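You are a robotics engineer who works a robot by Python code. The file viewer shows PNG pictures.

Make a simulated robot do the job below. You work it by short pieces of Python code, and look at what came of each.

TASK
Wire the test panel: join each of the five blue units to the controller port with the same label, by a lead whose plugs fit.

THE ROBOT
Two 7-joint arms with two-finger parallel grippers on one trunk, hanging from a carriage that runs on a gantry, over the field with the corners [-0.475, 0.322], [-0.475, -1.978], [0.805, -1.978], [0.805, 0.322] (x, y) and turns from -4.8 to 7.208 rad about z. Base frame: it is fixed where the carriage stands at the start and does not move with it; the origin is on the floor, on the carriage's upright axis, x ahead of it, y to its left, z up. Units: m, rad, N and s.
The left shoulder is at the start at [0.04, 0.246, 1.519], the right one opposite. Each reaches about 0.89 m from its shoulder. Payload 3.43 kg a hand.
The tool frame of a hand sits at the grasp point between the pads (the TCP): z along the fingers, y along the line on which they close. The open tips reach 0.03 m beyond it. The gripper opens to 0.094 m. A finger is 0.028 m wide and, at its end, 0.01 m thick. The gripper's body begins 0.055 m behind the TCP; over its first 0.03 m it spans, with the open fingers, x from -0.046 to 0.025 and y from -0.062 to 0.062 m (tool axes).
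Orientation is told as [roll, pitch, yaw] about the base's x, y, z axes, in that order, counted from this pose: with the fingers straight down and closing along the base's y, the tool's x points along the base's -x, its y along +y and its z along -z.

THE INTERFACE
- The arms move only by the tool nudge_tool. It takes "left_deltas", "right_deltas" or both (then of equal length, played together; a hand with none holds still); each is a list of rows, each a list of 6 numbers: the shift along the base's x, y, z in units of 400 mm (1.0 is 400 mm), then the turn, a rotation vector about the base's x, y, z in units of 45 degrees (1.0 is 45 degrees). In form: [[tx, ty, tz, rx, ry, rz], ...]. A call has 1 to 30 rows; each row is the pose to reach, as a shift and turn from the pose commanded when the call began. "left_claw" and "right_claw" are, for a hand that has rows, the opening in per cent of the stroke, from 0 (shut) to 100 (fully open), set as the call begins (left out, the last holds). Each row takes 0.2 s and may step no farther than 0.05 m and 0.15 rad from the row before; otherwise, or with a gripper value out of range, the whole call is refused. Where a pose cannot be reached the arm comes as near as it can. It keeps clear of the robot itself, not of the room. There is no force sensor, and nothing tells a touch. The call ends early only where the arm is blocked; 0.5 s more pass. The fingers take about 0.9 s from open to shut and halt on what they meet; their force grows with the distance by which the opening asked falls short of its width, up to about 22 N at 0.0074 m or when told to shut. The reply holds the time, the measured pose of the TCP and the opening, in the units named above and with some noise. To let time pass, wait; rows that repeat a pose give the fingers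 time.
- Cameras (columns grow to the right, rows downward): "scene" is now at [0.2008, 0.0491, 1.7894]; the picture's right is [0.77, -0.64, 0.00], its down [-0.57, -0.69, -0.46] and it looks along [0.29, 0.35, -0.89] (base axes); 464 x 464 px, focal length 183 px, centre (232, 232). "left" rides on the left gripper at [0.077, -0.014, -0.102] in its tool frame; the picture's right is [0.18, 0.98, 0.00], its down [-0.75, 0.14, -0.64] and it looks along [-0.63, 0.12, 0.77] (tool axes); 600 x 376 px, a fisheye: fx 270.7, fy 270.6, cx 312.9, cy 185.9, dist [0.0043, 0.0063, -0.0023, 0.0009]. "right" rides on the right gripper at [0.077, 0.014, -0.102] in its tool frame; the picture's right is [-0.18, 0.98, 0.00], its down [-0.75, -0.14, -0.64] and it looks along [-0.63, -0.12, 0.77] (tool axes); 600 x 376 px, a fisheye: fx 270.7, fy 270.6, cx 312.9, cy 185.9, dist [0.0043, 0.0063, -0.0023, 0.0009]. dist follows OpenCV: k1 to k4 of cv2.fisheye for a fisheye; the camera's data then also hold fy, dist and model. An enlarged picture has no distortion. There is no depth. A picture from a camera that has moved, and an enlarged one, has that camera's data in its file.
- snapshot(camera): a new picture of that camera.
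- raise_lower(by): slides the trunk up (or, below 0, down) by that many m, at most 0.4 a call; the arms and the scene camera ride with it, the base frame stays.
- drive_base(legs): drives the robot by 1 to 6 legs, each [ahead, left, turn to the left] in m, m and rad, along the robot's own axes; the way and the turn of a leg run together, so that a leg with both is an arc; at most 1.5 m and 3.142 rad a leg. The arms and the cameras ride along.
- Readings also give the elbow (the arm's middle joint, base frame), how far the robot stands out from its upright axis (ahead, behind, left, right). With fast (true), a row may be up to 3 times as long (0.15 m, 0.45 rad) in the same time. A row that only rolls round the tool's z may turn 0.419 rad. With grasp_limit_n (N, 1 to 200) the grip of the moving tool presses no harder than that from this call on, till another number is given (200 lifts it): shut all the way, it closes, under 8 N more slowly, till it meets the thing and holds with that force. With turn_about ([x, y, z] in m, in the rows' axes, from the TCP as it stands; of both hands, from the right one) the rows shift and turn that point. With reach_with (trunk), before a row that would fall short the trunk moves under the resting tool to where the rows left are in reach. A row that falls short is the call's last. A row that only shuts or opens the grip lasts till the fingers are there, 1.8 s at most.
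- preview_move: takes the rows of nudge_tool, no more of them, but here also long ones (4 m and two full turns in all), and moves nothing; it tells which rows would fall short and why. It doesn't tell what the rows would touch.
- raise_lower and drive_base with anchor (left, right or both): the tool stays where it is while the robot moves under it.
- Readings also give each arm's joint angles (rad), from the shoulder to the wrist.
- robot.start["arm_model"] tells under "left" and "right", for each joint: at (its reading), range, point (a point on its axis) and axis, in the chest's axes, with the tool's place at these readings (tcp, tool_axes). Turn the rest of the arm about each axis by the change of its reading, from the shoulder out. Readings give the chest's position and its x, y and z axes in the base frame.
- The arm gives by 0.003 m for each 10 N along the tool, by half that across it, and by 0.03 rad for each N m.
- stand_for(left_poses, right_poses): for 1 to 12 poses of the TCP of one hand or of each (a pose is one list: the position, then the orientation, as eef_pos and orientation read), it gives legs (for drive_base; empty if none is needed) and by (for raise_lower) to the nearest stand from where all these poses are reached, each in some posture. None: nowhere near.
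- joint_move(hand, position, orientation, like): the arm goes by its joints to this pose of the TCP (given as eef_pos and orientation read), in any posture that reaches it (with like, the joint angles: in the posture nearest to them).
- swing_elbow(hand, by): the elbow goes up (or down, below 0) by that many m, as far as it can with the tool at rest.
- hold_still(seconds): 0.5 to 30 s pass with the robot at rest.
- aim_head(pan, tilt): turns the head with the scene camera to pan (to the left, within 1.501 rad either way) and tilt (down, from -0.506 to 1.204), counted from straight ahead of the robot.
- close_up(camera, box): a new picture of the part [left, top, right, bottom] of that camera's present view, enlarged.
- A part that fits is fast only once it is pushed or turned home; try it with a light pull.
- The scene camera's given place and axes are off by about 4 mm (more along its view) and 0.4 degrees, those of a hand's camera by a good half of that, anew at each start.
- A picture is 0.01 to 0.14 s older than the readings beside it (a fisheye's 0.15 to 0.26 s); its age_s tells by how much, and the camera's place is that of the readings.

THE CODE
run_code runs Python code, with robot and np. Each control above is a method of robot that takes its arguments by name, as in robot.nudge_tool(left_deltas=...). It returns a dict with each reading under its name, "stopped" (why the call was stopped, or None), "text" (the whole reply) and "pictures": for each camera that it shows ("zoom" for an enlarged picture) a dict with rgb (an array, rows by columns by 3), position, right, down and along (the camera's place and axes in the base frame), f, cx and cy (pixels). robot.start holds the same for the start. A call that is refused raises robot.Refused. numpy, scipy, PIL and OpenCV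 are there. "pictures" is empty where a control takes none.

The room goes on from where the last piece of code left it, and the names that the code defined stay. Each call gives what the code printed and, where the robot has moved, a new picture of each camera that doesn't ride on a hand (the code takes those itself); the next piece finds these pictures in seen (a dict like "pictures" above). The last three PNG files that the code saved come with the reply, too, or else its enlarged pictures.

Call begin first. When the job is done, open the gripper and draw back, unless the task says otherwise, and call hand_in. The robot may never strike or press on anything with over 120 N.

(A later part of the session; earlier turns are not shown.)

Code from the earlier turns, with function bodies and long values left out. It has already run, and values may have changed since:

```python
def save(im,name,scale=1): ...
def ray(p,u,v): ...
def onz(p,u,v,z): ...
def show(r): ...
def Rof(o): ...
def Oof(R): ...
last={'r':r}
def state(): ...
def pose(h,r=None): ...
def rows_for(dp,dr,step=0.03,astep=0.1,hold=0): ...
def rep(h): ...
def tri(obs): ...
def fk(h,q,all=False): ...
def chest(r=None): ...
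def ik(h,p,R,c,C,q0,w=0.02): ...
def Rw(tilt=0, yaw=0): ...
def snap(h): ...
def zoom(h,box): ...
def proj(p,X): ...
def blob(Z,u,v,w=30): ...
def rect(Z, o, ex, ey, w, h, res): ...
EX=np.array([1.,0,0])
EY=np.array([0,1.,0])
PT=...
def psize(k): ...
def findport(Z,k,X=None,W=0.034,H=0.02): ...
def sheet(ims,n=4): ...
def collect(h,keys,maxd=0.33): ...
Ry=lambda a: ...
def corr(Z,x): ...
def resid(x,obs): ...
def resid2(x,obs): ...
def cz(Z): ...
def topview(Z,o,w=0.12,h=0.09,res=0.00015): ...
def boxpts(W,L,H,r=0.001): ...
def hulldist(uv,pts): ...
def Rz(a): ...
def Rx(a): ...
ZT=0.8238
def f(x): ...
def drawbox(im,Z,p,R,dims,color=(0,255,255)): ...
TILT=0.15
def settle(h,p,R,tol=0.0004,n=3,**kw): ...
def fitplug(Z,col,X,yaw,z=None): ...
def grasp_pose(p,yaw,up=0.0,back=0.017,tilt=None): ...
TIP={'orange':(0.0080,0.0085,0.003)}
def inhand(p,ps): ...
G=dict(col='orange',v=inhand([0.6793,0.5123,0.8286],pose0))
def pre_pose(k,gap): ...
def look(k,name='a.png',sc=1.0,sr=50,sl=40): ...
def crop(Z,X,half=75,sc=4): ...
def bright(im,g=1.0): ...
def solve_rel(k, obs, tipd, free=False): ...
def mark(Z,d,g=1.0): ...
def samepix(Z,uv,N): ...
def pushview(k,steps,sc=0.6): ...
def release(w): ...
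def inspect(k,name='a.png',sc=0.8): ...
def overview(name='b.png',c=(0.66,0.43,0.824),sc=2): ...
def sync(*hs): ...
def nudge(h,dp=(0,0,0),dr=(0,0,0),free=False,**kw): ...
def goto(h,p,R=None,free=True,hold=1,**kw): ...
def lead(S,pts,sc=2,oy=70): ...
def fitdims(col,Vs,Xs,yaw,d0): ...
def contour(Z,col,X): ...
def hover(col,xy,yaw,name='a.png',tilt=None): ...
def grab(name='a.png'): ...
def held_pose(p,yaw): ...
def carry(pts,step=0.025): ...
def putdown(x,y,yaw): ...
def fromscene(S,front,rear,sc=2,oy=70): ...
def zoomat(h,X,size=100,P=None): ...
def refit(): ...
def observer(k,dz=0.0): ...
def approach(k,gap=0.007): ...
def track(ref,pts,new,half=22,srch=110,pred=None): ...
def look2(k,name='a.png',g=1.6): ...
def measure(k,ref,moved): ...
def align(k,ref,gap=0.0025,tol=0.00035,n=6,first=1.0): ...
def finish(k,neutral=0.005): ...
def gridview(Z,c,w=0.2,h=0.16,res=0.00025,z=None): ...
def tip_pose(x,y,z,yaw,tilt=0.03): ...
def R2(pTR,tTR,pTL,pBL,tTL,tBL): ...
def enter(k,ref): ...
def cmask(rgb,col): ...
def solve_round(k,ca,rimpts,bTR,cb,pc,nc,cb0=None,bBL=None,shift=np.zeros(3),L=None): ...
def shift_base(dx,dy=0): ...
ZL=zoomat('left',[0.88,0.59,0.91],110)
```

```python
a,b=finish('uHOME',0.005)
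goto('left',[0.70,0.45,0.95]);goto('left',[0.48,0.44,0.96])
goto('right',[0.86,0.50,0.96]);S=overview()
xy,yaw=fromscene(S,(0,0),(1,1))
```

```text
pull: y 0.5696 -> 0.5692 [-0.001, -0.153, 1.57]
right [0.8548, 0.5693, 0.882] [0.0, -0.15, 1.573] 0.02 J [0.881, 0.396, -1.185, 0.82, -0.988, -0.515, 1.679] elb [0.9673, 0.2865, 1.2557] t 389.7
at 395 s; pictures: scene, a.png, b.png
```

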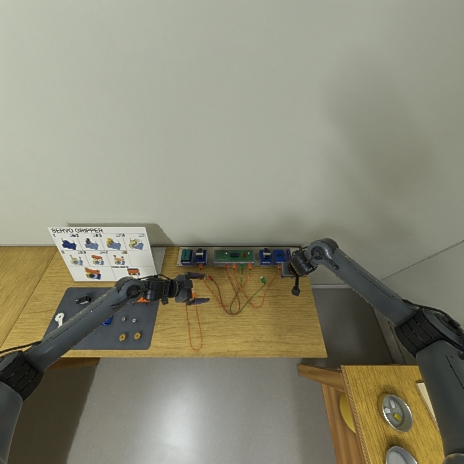

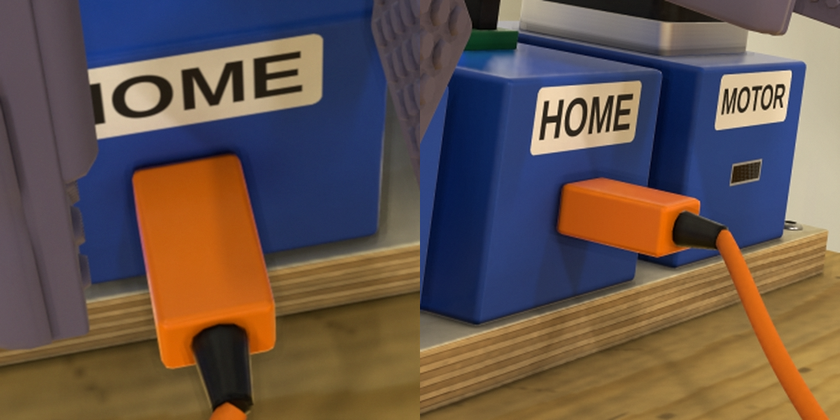

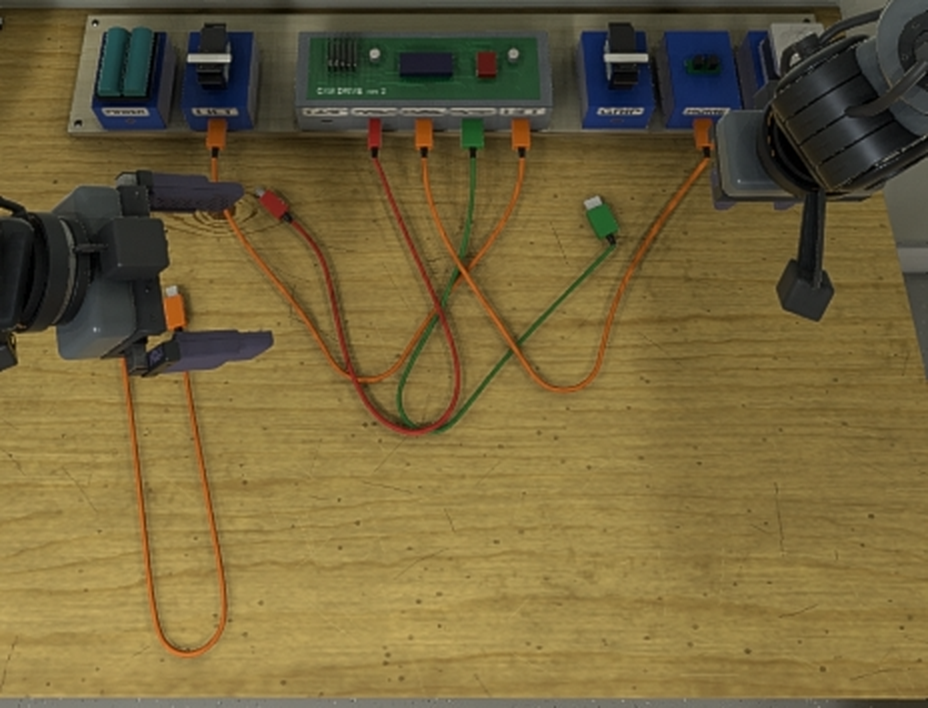

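```python
xy,yaw=fromscene(S,(597,206),(609,234));print(xy,yaw)
hover('green',xy,yaw,'c.png')
```

```text
[0.7658 0.5273] 0.3142101038343863
[0.7649 0.5293 0.8285] 0.381 0.56
[0.7652 0.5283 0.8285] 0.39 1.22
right [0.7722, 0.5097, 0.8676] [0.002, -0.155, 1.952] 0.0349 J [0.82, 0.41, -1.293, 1.089, -0.972, -0.555, 1.552] elb [0.9717, 0.2707, 1.2356] t 399.7
at 400 s; pictures: scene, c.png
```

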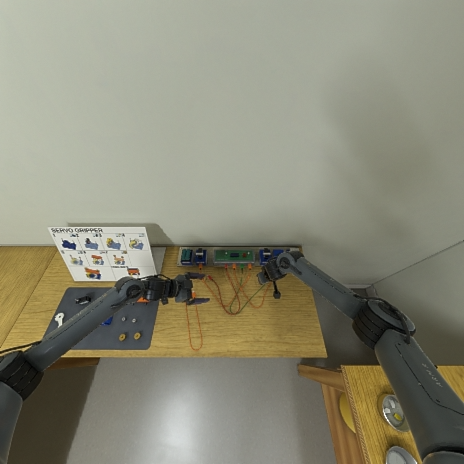

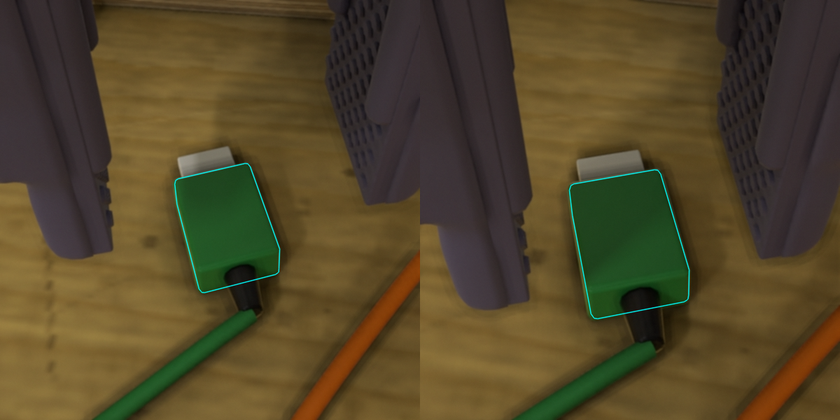

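```python
grab('c.png')
assert last['r']['right_finger_gap']>0.014
carry([(0.78,0.515,0.878,0.1),(0.92,0.52,0.878,-0.1)],step=0.012)
goto('left',[0.76,0.45,0.96]);observer('uMOTOR',0.01);rep('left');approach('uMOTOR');state()
ca,cb=look2('uMOTOR')
ZL=zoomat('left',[0.924,0.59,0.90],130);save(ZL['rgb'][::-1,::-1],'c.png',0.8);S=overview(sc=1.6)
```

```text
right [0.7737, 0.5089, 0.8538] [0.002, -0.155, 1.961] 0.0349 J [0.81, 0.394, -1.307, 1.044, -0.932, -0.538, 1.51] elb [0.9661, 0.2685, 1.2316] t 400.8
gap 0.017
left [0.7738, 0.4686, 0.9176] [0.001, -0.853, 0.267] 0.0942 J [0.632, 0.084, -1.178, 1.049, -0.543, -0.197, 0.49] elb [0.3714, 0.2412, 1.1824] t 411.1
right [0.9244, 0.5539, 0.882] [0.001, -0.148, 1.568] 0.017 J [0.843, 0.546, -1.161, 0.908, -0.988, -0.464, 1.63] elb [1.0153, 0.2648, 1.2556] t 413.0
at 413 s; pictures: scene, a.png, c.png, b.png
```

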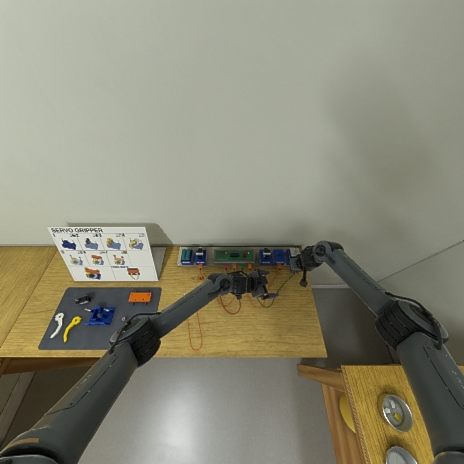

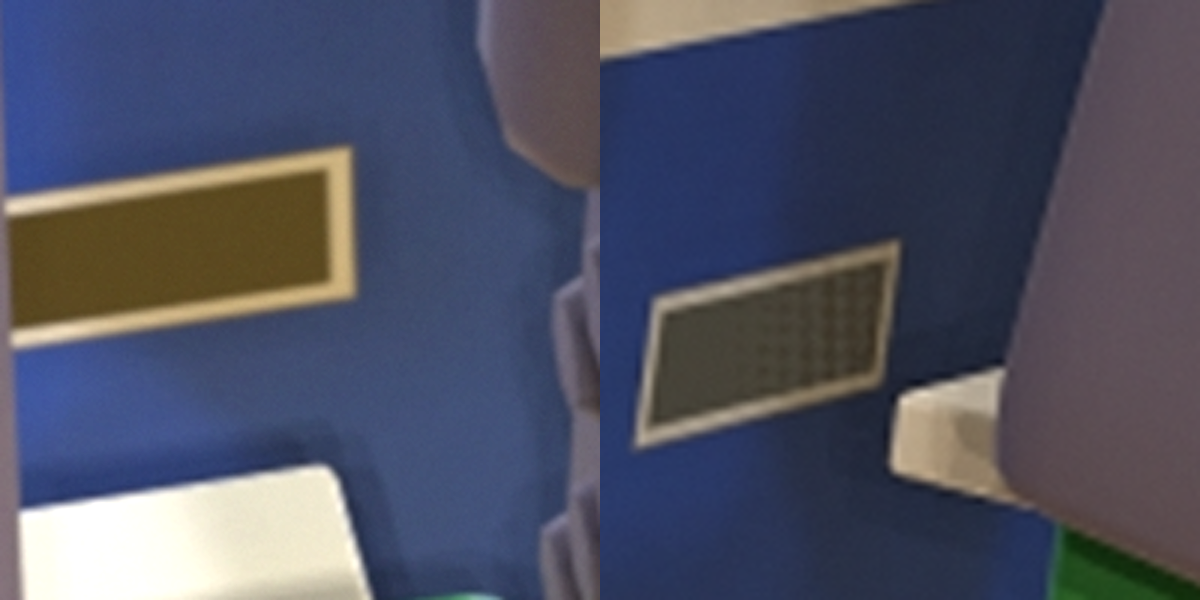

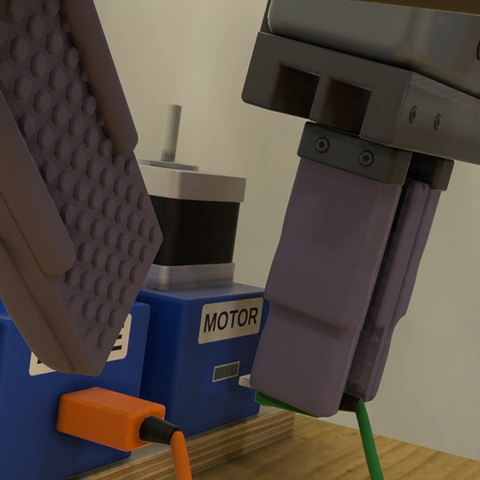

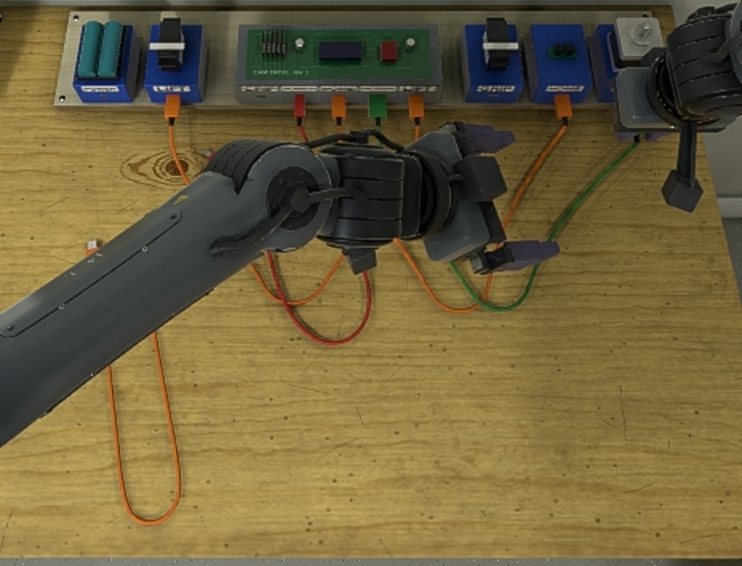

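```python
enter('uMOTOR',R2((352,144),(331,461),(653,296),(633,451),(899,395),(889,468)))
```

```text
start [-1.05 -9.92  0.03] 0.14
off [-0.12 -2.88 -0.06] res 0.15 match 0.91
[0.9243, 0.5649, 0.8818] [0.001, -0.146, 1.57] 0.017 fk [0.9233 0.5644 0.8821]
[0.9257, 0.5661, 0.8808] [0.002, -0.144, 1.57] 0.017 fk [0.9245 0.5656 0.8818]
[0.9246, 0.5673, 0.8821] [0.002, -0.144, 1.571] 0.017 fk [0.9263 0.5659 0.881 ]
at 417 s; pictures: scene, b.png, a.png
```

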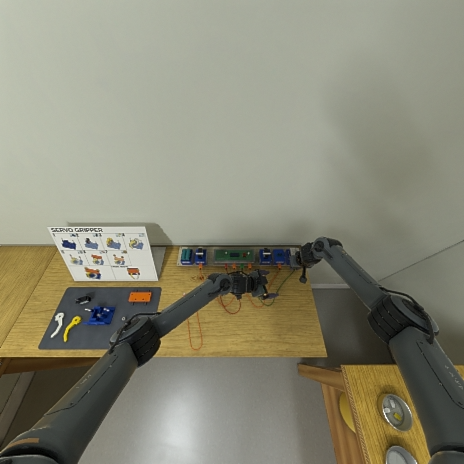

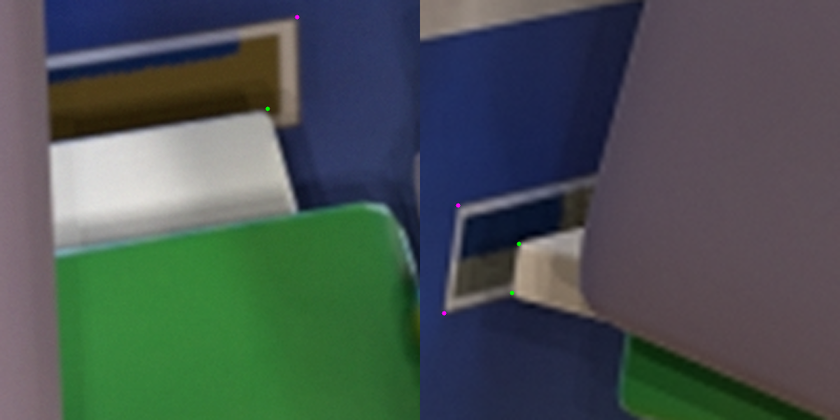

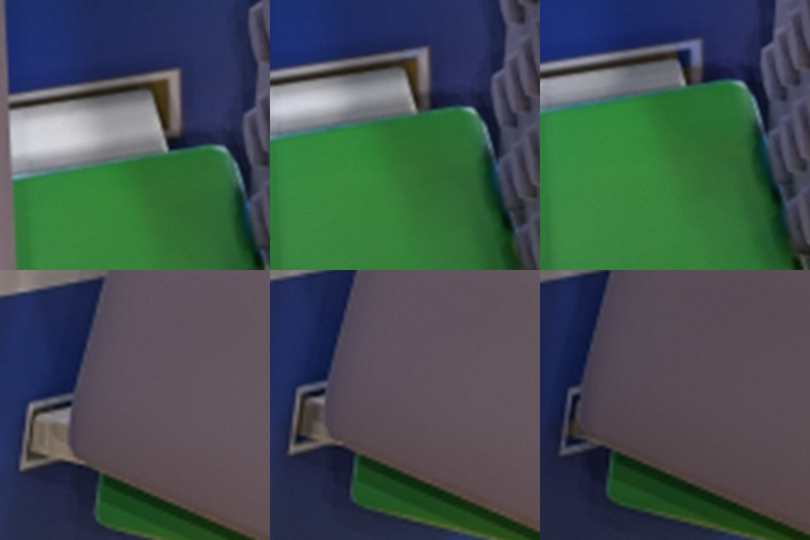

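```python
pushview('uMOTOR',[0.003,0.003,0.002],0.4)
```

```text
[0.9255, 0.5681, 0.882] [0.001, -0.141, 1.572] 0.017 fk [0.9262 0.5683 0.8822]
[0.9256, 0.5727, 0.8806] [0.001, -0.142, 1.572] 0.017 fk [0.9254 0.5717 0.8815]
[0.9257, 0.5728, 0.8806] [0.001, -0.139, 1.572] 0.017 fk [0.9249 0.5718 0.8817]
at 419 s; pictures: scene, a.png
```

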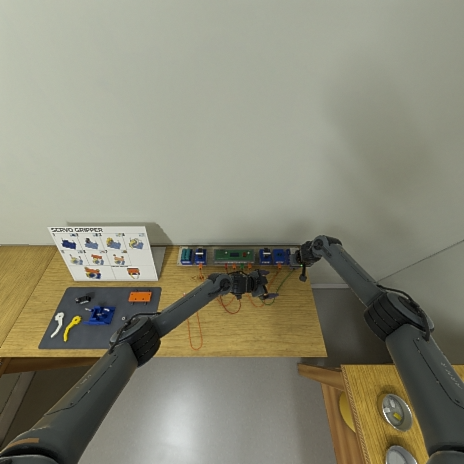

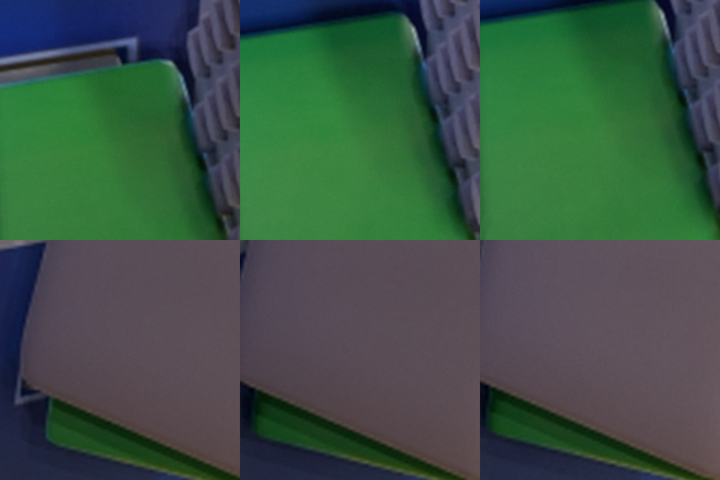

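```python
a,b=finish('uMOTOR',0.005)
b2=zoomat('left',PT['uMOTOR'],40);a2=zoomat('right',PT['uMOTOR'],50)
save(np.hstack([bright(a2['rgb'][::-1,::-1],1.4),b2['rgb'][::-1,::-1]]),'a.png',0.9)
goto('left',[0.76,0.45,0.96]);goto('left',[0.47,0.43,0.97])
goto('right',[0.86,0.49,0.97]);S=overview()
```

```text
pull: y 0.5728 -> 0.5724 [0.0, -0.152, 1.566]
right [0.9256, 0.5724, 0.8804] [0.0, -0.147, 1.571] 0.0232 J [0.881, 0.483, -1.162, 0.775, -0.979, -0.436, 1.569] elb [0.9976, 0.2776, 1.2594] t 422.6
at 429 s; pictures: scene, a.png, b.png
```

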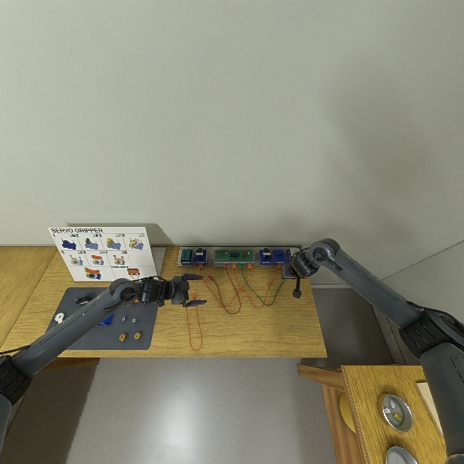

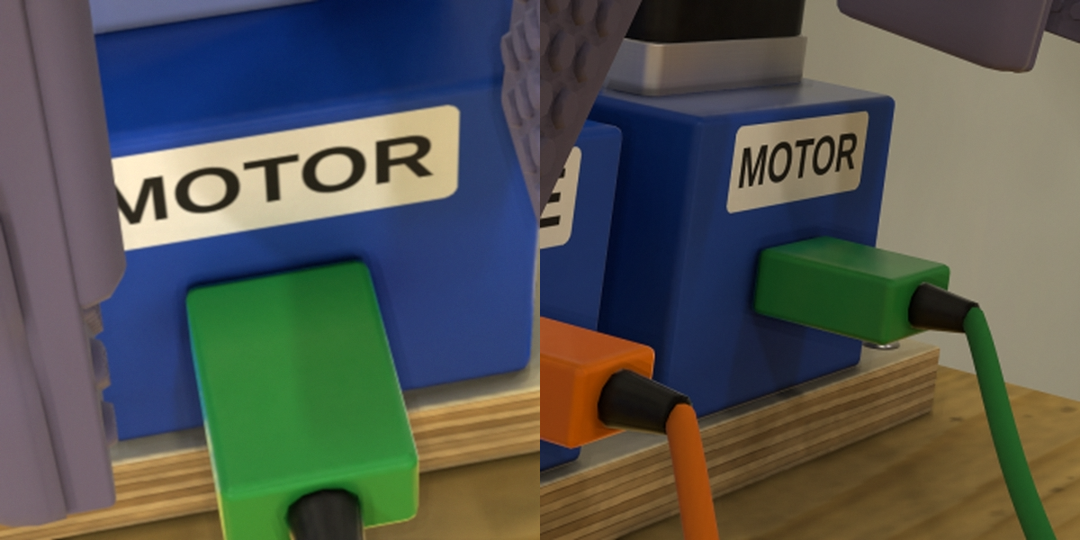

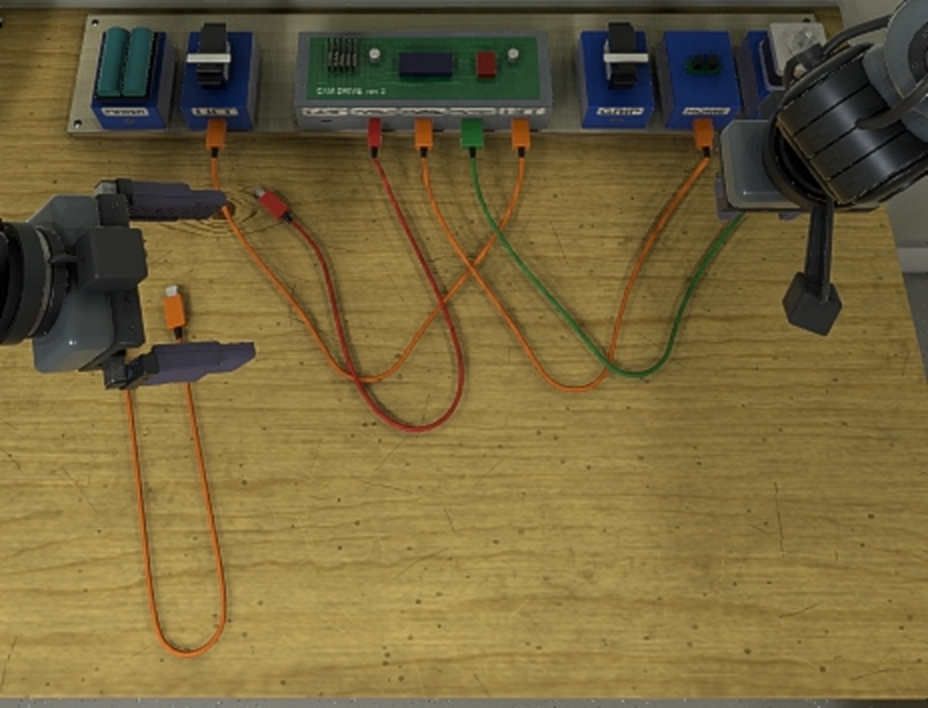

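```python
goto('left',[0.52,0.38,0.98]);goto('right',[0.84,0.46,0.97])
xy,yaw=fromscene(S,(263,194),(283,215));print(xy,yaw)
shift_base(-0.30,0.03)
rep('left');rep('right')
hover('red',xy,yaw,'c.png')
Z=zoomat('right',G['p']-Rz(G['yaw'])@[0,0.01,0],120)
for c_ in ('red','redside'): print(c_,fitplug(Z,c_,G['p'],G['yaw'])[:3])
ZL=zoomat('left',G['p'],70);save(ZL['rgb'][::-1,::-1],'b.png',0.8)
```

```text
[0.4946 0.5383] 0.7790922852944029
None [0.3174, 0.0198, 1.577] [0.315, 0.0197, 1.4505]
left [0.216, 0.4104, 0.9801] [-0.001, -0.85, 0.271] 0.0942 J [0.387, 0.869, -1.011, 1.85, -0.623, -0.117, 0.62] elb [-0.1722, 0.1669, 1.2351] t 436.7
right [0.5356, 0.4926, 0.9713] [0.0, -0.15, 1.573] 0.0321 J [0.826, 0.707, -1.175, 1.6, -1.309, -0.642, 2.239] elb [0.7592, 0.2729, 1.2714] t 436.7
[0.492  0.5383 0.8286] 0.846 0.74
[0.4944 0.5363 0.8286] 0.838 1.43
right [0.5084, 0.5247, 0.8705] [0.003, -0.152, 2.418] 0.0301 J [0.859, 0.529, -1.391, 1.162, -0.962, -0.398, 1.129] elb [0.7064, 0.2959, 1.2552] t 441.9
red (array([0.4944, 0.5363, 0.8286]), np.float64(0.8376111602111139), 1.4131270183570024)
redside (array([0.495 , 0.5342, 0.8296]), np.float64(0.9197858183427817), 4.434602310890995)
at 442 s; pictures: scene, c.png, b.png
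```

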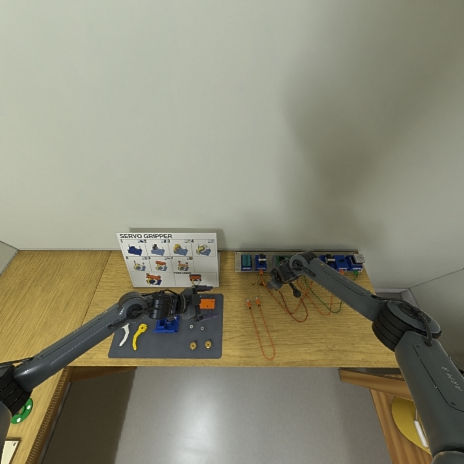

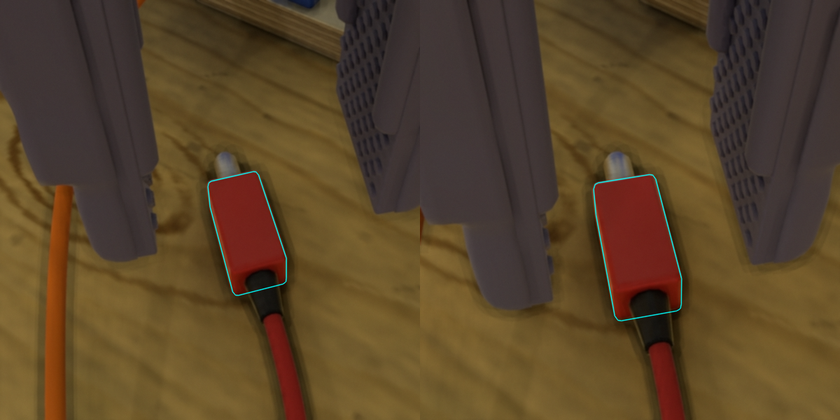

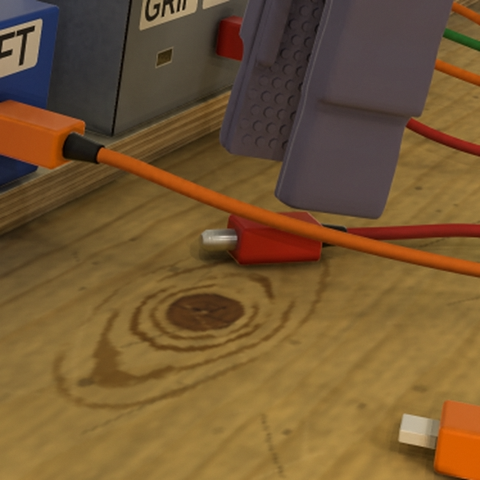

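```python
G['p'][:2]=[0.4945,0.5364]
grab('c.png')
assert last['r']['right_finger_gap']>0.009
goto('left',[0.215,0.425,0.94]);rep('left')
carry([(0.49,0.53,0.885,0.5),(0.385,0.53,0.885,0.1)],step=0.015)
TIP['red']=(0.0053,0.0098,0.0053)
approach('uPOWER',0.006);nudge('right',[-0.004,0,0],hold=3);state()
ca,cb=look2('uPOWER');S=overview(sc=1.6)
```

```text
right [0.5113, 0.5225, 0.8536] [0.002, -0.148, 2.409] 0.0301 J [0.84, 0.513, -1.398, 1.119, -0.927, -0.389, 1.105] elb [0.6999, 0.2953, 1.246] t 443.0
gap 0.0108
left [0.2166, 0.4259, 0.9411] [-0.001, -0.851, 0.27] 0.0942 J [0.393, 0.792, -1.037, 1.688, -0.602, -0.061, 0.532] elb [-0.1552, 0.1723, 1.2199] t 446.6
right [0.3815, 0.5578, 0.8806] [0.002, -0.148, 1.575] 0.0108 J [0.838, 0.155, -1.218, 0.883, -1.007, -0.716, 1.915] elb [0.5836, 0.3174, 1.2304] t 451.9
at 453 s; pictures: scene, c.png, a.png, b.png
```

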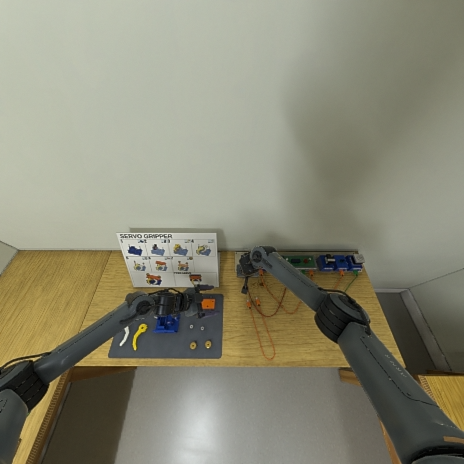

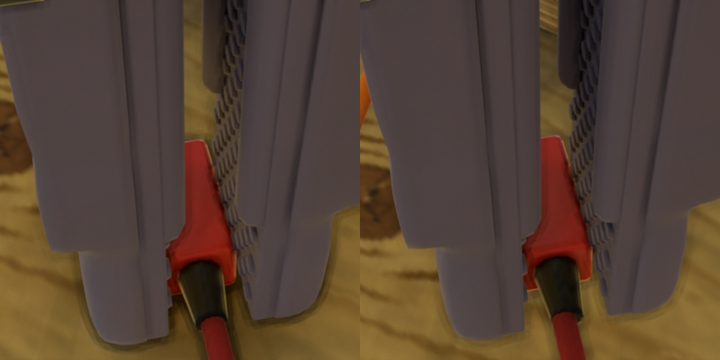

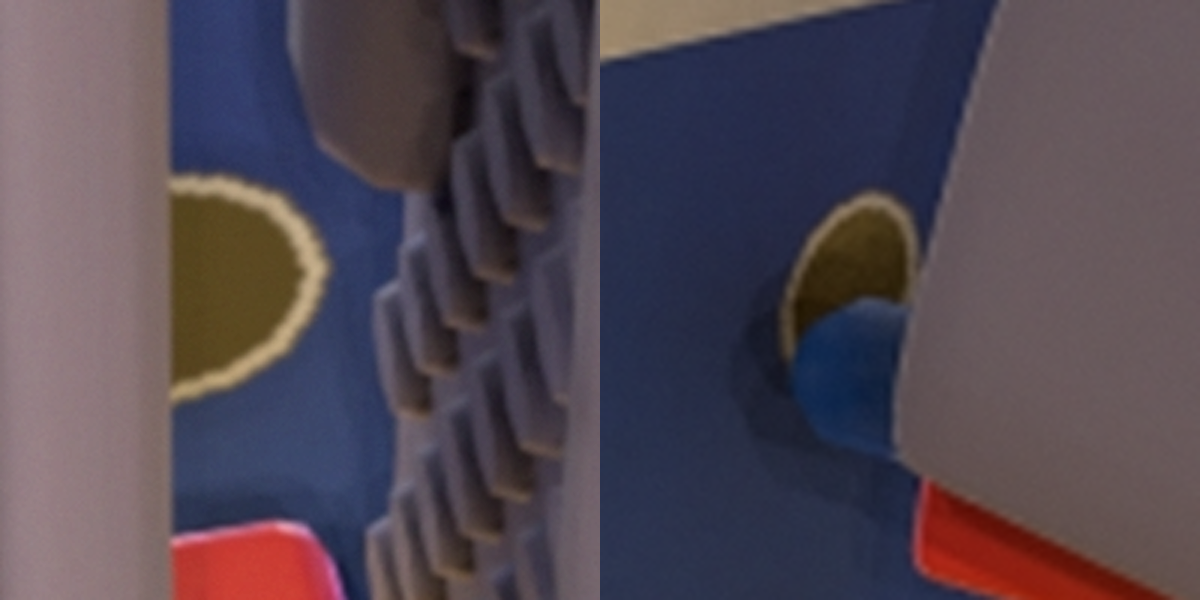

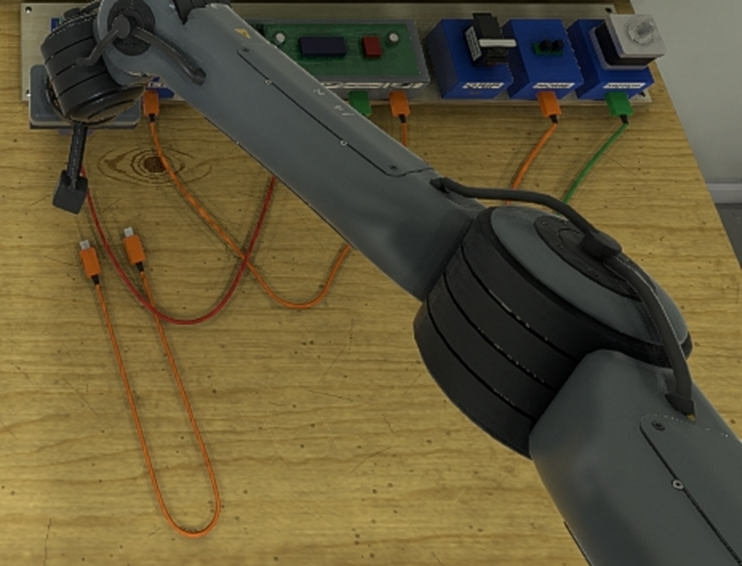

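```python
T=solve_round('uPOWER',ca,[(175,175),(225,175),(275,195),(310,228),(330,265),(320,305),(290,350),(240,385),(175,405)],(305,518),cb,(249.5,295),(268,375),bBL=(310,573))
```

```text
T [-4.76 -2.25 -1.12] L 9.93 [ 0.02  0.03 -0.06 -0.08  0.1   0.01  0.01  0.01  0.02  0.03  0.07  0.05  0.06  0.02 -0.   -0.07 -0.06  0.14]
at 453 s; pictures: none, as the robot has not moved
```

```python
nudge('right',[0.005,0,0.001],hold=3)
G['push']=True;pushview('uPOWER',[0.001,0.003,0.002,0.002],0.42)
```

```text
[0.3824, 0.559, 0.8797] [0.002, -0.148, 1.575] 0.0108 fk [0.3822 0.5586 0.881 ]
[0.3824, 0.5611, 0.8815] [0.004, -0.148, 1.575] 0.0108 fk [0.381  0.5613 0.8822]
[0.3822, 0.5613, 0.8818] [0.004, -0.146, 1.577] 0.0108 fk [0.3815 0.5624 0.8817]
[0.3832, 0.5631, 0.8823] [0.002, -0.147, 1.574] 0.0108 fk [0.3806 0.564  0.8822]
at 457 s; pictures: scene, a.png
```

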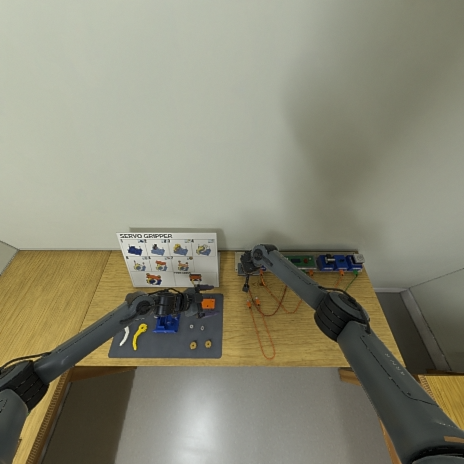

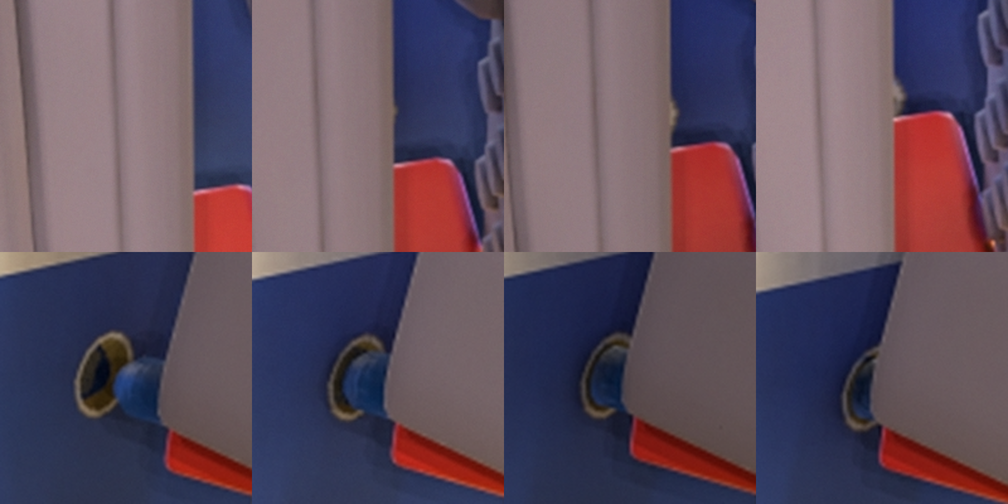

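```python
pushview('uPOWER',[0.003,0.003,0.002,0.001],0.4)
```

```text
[0.3816, 0.5654, 0.8819] [0.003, -0.144, 1.578] 0.0108 fk [0.3819 0.5649 0.8813]
[0.3819, 0.5678, 0.8824] [0.003, -0.144, 1.577] 0.0108 fk [0.3807 0.568  0.8816]
[0.3822, 0.5695, 0.8836] [0.004, -0.144, 1.576] 0.0108 fk [0.3826 0.5691 0.8807]
[0.3822, 0.5696, 0.8836] [0.004, -0.142, 1.576] 0.0108 fk [0.3816 0.5693 0.8812]
at 460 s; pictures: scene, a.png
```

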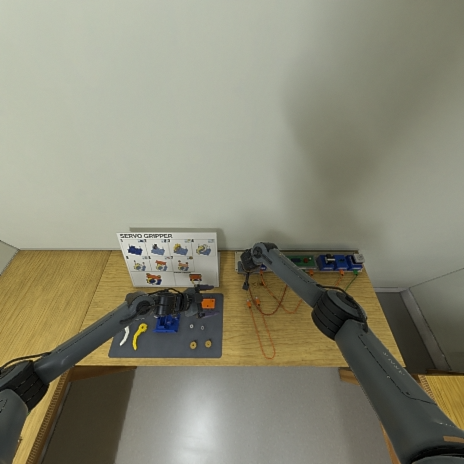

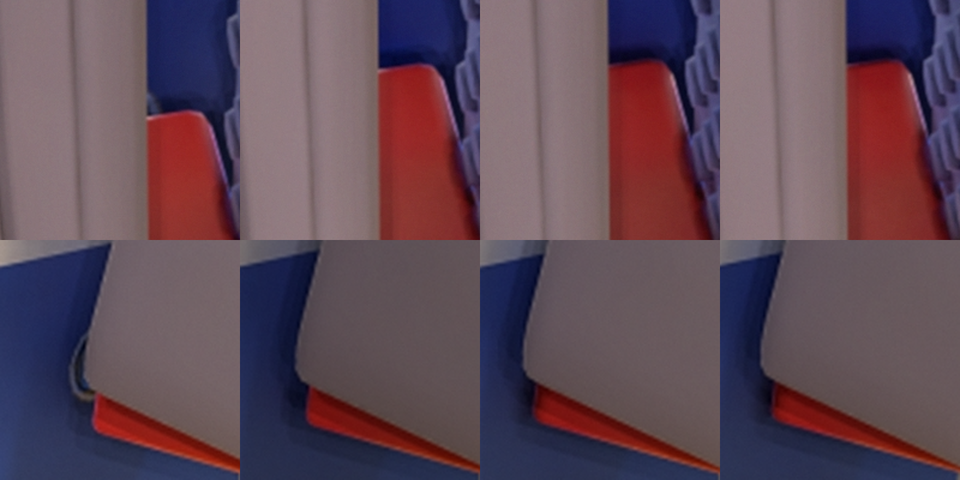

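```python
nudge('right',[0,0.001,0],hold=2);print(pose('right')[0])
a,b=finish('uPOWER',0.006)
goto('right',[0.43,0.46,0.94],Rw(0.05,0),claw=95);state()
V1=zoomat('right',[0.43,0.44,0.83],240);save(gridview(V1,[0.44,0.43],0.2,0.16,0.00025,z=ZT+0.005),'b.png')
ZL=zoomat('left',[0.42,0.43,0.83],140);save(ZL['rgb'][::-1,::-1],'c.png')
```

```text
[0.3822 0.5697 0.8837]
pull: y 0.5697 -> 0.5692 [0.004, -0.154, 1.574]
right [0.3822, 0.5698, 0.8819] [0.0, -0.148, 1.567] 0.0169 J [0.857, 0.124, -1.204, 0.806, -0.995, -0.702, 1.874] elb [0.5727, 0.3229, 1.2372] t 464.3
at 468 s; pictures: scene, a.png, b.png, c.png
```

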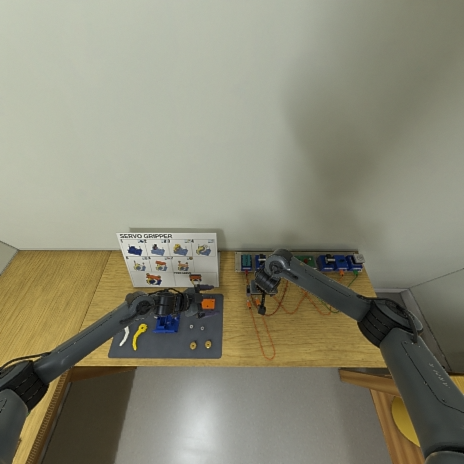

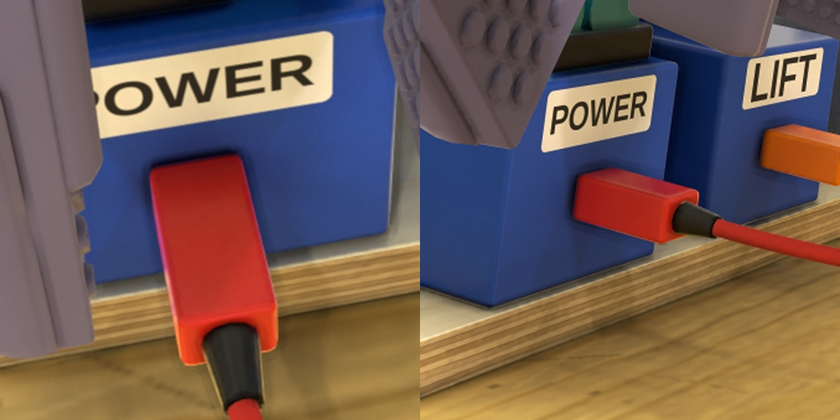

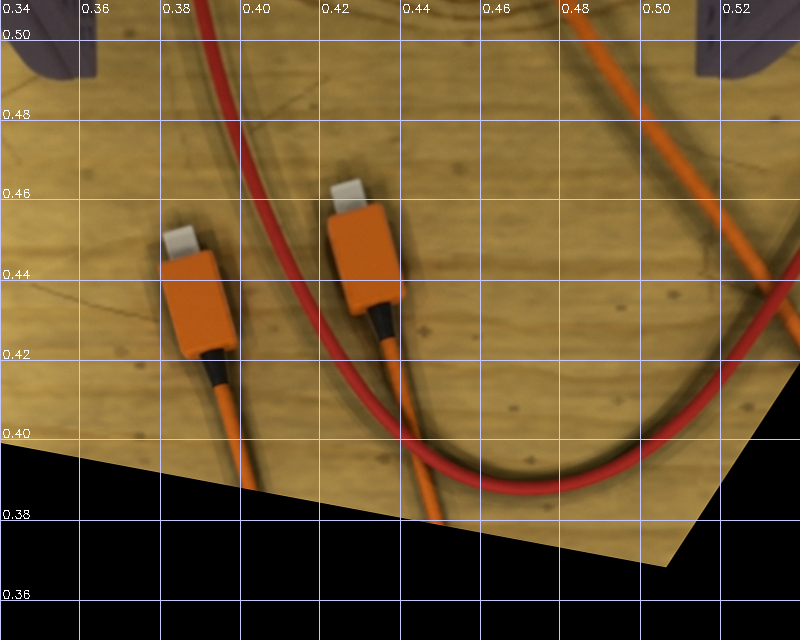

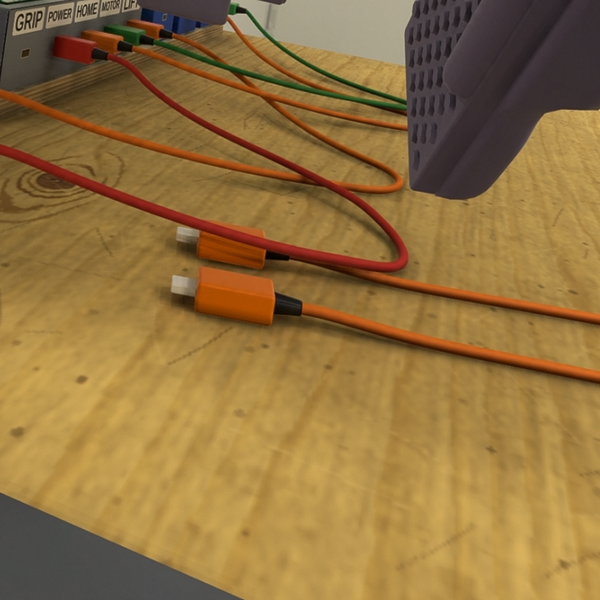

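```python
gp,gR=grasp_pose([0.429,0.457,0],0.22,0.03)
goto('right',gp,gR,claw=42);state()
ps=[]
for dz in (0,0.004):
    nudge('right',[0,0,dz],hold=2,free=True)
    Z=zoomat('right',[0.431,0.447,0.83],130);p,yaw,e,im=fitplug(Z,'orange',[0.429,0.457],0.22);print(p,yaw,e);ps.append(np.r_[p,yaw])
m=np.mean(ps,0);G.update(col='orange',p=m[:3],yaw=m[3],tilt=TILT)
gp,gR=grasp_pose(G['p'],G['yaw'],0.0,back=0.0165);ax=Rz(G['yaw'])@EY;lat=Rz(G['yaw'])@EX
goto('right',gp+ax*0.048+lat*0.012+[0,0,0.034],gR,claw=24)
goto('right',gp+ax*0.048+lat*0.012+[0,0,0.001],gR,step=0.01)
goto('right',gp+ax*0.046+[0,0,0.001],gR,step=0.004);state()
Z=zoomat('right',G['p']+ax*0.01,170);ZL=zoomat('left',G['p']+ax*0.01,110)
save(np.hstack([bright(Z['rgb'][::-1,::-1],1.3),ZL['rgb'][::-1,::-1]]),'a.png')
```

```text
[0.4285 0.4562 0.8286] 0.2702544983024173 0.45776727563969644
[0.4284 0.4585 0.8286] 0.27627032844328214 0.42869038399186365
at 475 s; pictures: scene, a.png
```

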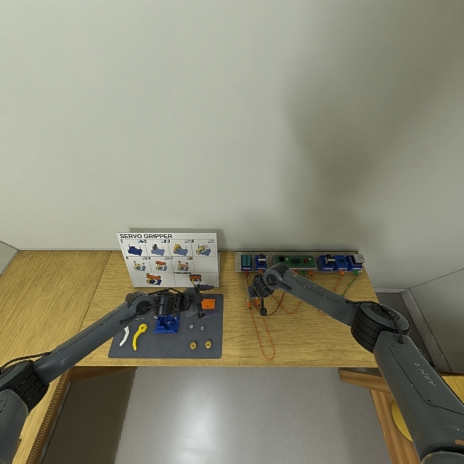

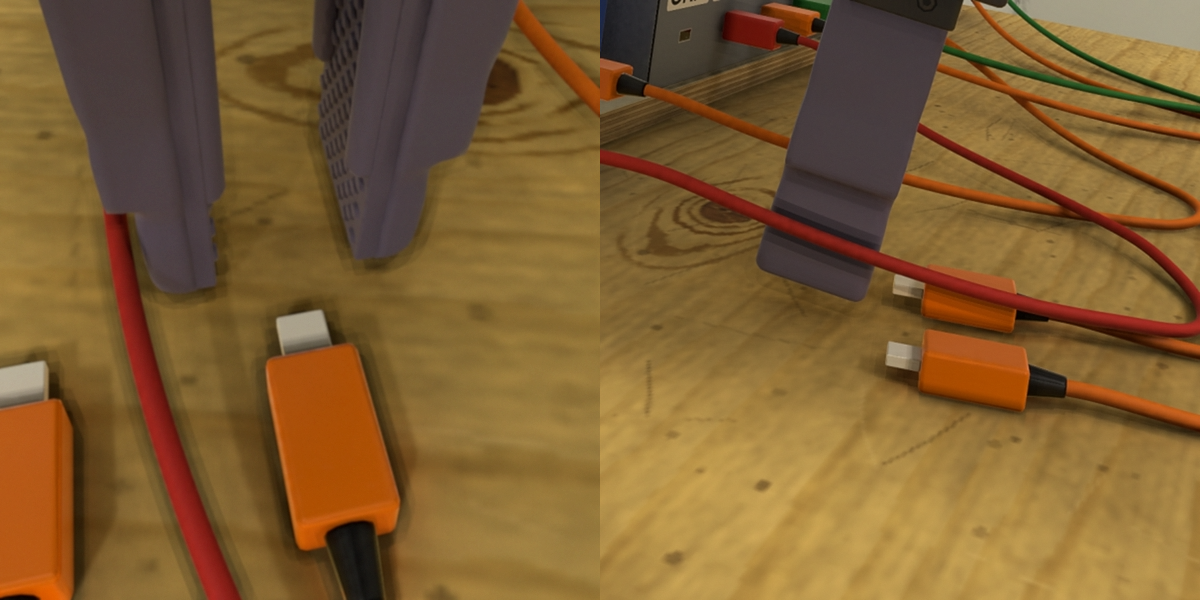

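```python
p,yaw,e,im=fitplug(Z,'orange',G['p'],G['yaw']);print(p,yaw,e)
G['p'][:2]=(G['p'][:2]+p[:2])/2
gp,gR=grasp_pose(G['p'],G['yaw'],-0.0005,back=0.0165)
goto('right',gp,gR,step=0.005);state()
Z=zoomat('right',G['p']-ax*0.01,140);ZL=zoomat('left',G['p']-ax*0.01,70)
save(np.hstack([bright(Z['rgb'][::-1,::-1],1.3),ZL['rgb'][::-1,::-1]]),'a.png',0.85)
```

```text
[0.4292 0.4565 0.8286] 0.26922953826359286 0.6430969237575823
at 478 s; pictures: scene, a.png
```

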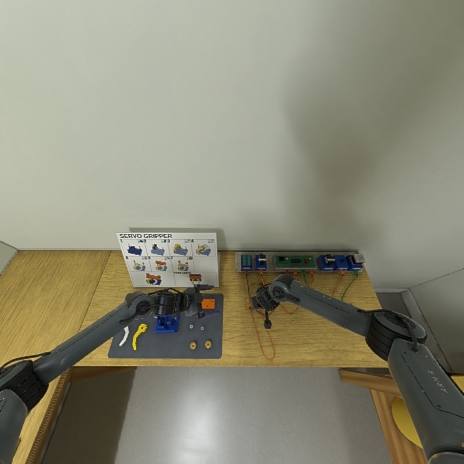

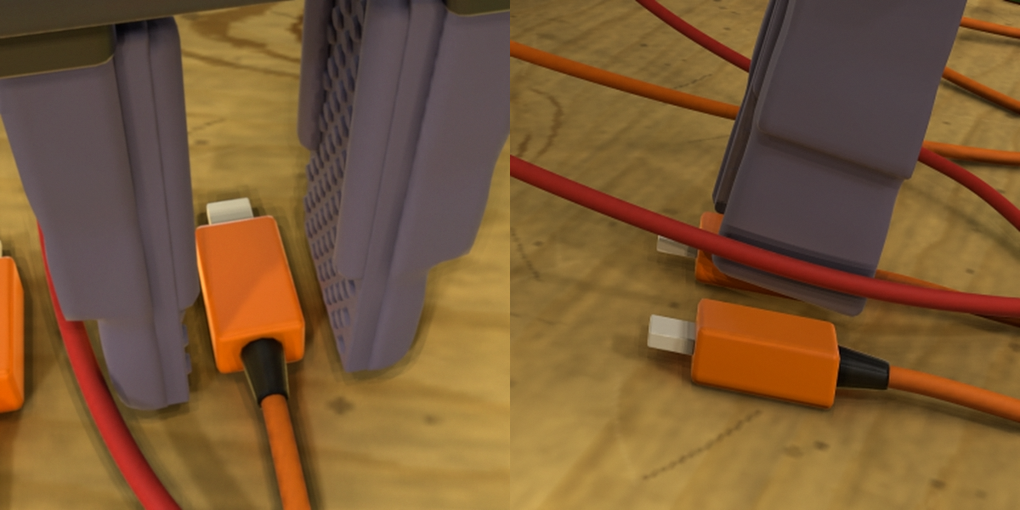

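```python
grab('c.png')
assert last['r']['right_finger_gap']>0.011
carry([(0.445,0.485,0.868,0.15),(0.54,0.535,0.875,-0.05)],step=0.015)
goto('left',[0.37,0.43,0.95]);observer('cGRIP',0.015);rep('left');approach('cGRIP');state()
ca,cb=look2('cGRIP');S=overview(sc=1.6)
```

```text
right [0.4354, 0.4364, 0.853] [0.002, -0.15, 1.846] 0.0219 J [0.775, 0.496, -1.491, 1.433, -0.929, -0.682, 1.946] elb [0.6904, 0.2806, 1.2276] t 478.4
gap 0.0129
left [0.3943, 0.469, 0.9233] [-0.001, -0.85, 0.27] 0.0942 J [0.524, 0.316, -1.117, 1.344, -0.581, -0.237, 0.499] elb [-0.0101, 0.2378, 1.1698] t 486.8
right [0.5434, 0.5561, 0.8813] [0.001, -0.152, 1.568] 0.0129 J [0.874, 0.524, -1.339, 1.101, -0.984, -0.504, 1.909] elb [0.7033, 0.2991, 1.2569] t 488.6
at 489 s; pictures: scene, c.png, a.png, b.png
```

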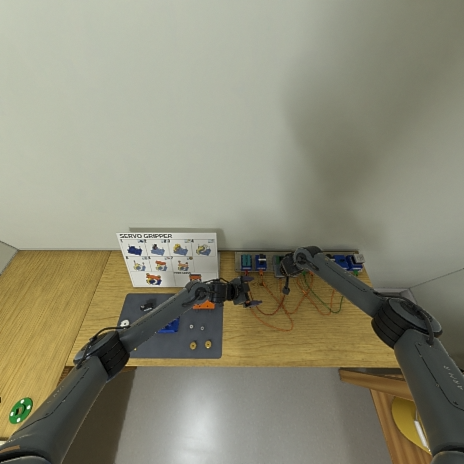

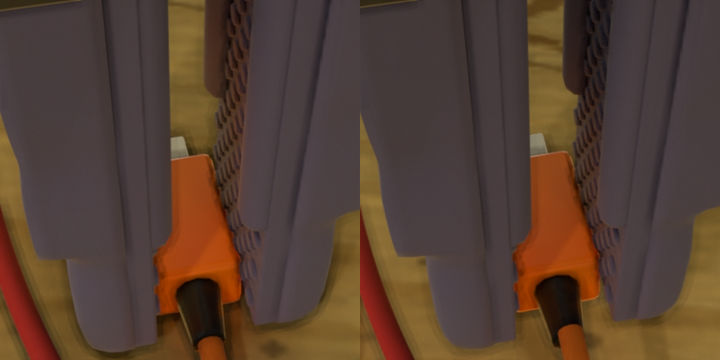

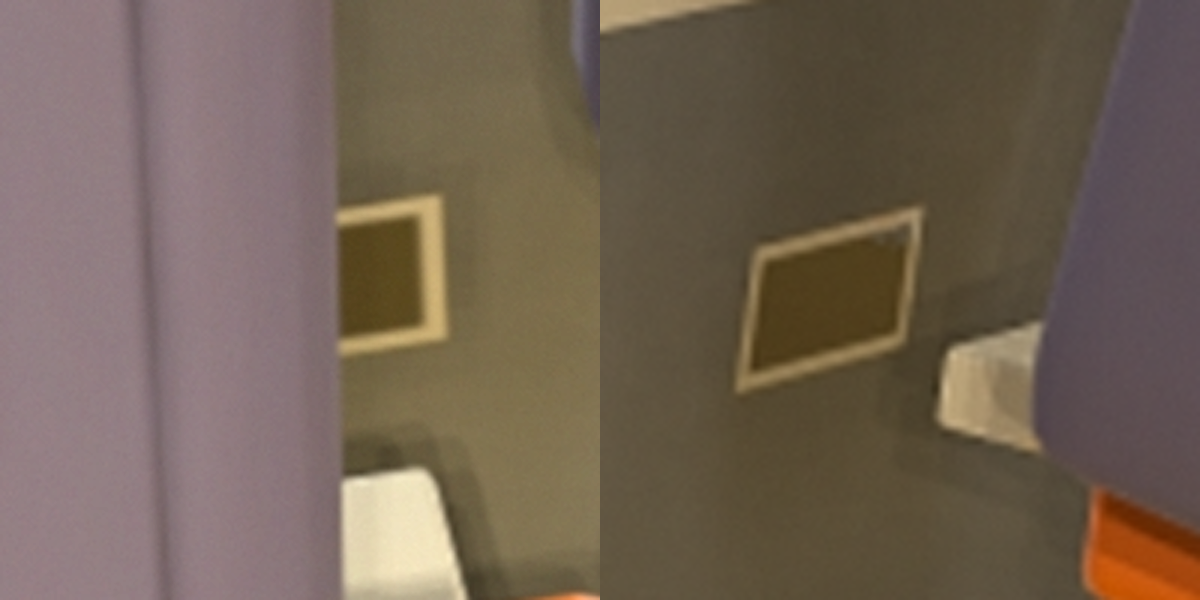

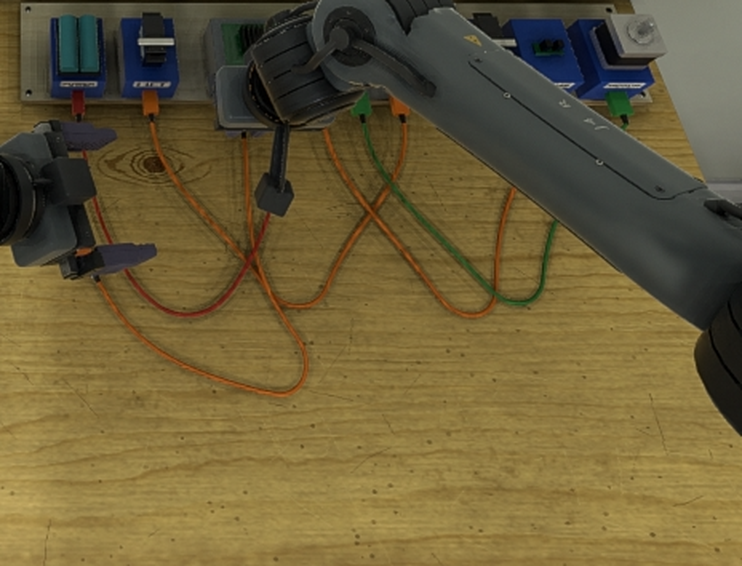

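```python
enter('cGRIP',R2((441,192),(428,464),(754,246),(736,394),(946,348),(936,421)))
```

```text
start [-0.27 -7.43 -0.85] 0.08
off [ 0.28 -1.48  0.02] res 0.07 match 0.91
off [-0.24 -3.11  0.11] res 0.09 match 0.94
[0.5457, 0.5643, 0.8834] [0.002, -0.152, 1.566] 0.0129 fk [0.5446 0.5648 0.8817]
[0.5442, 0.566, 0.8817] [0.002, -0.15, 1.568] 0.0129 fk [0.5445 0.5649 0.8808]
[0.5455, 0.567, 0.8819] [0.002, -0.148, 1.566] 0.0129 fk [0.5446 0.567  0.8817]
at 493 s; pictures: scene, b.png, a.png
```

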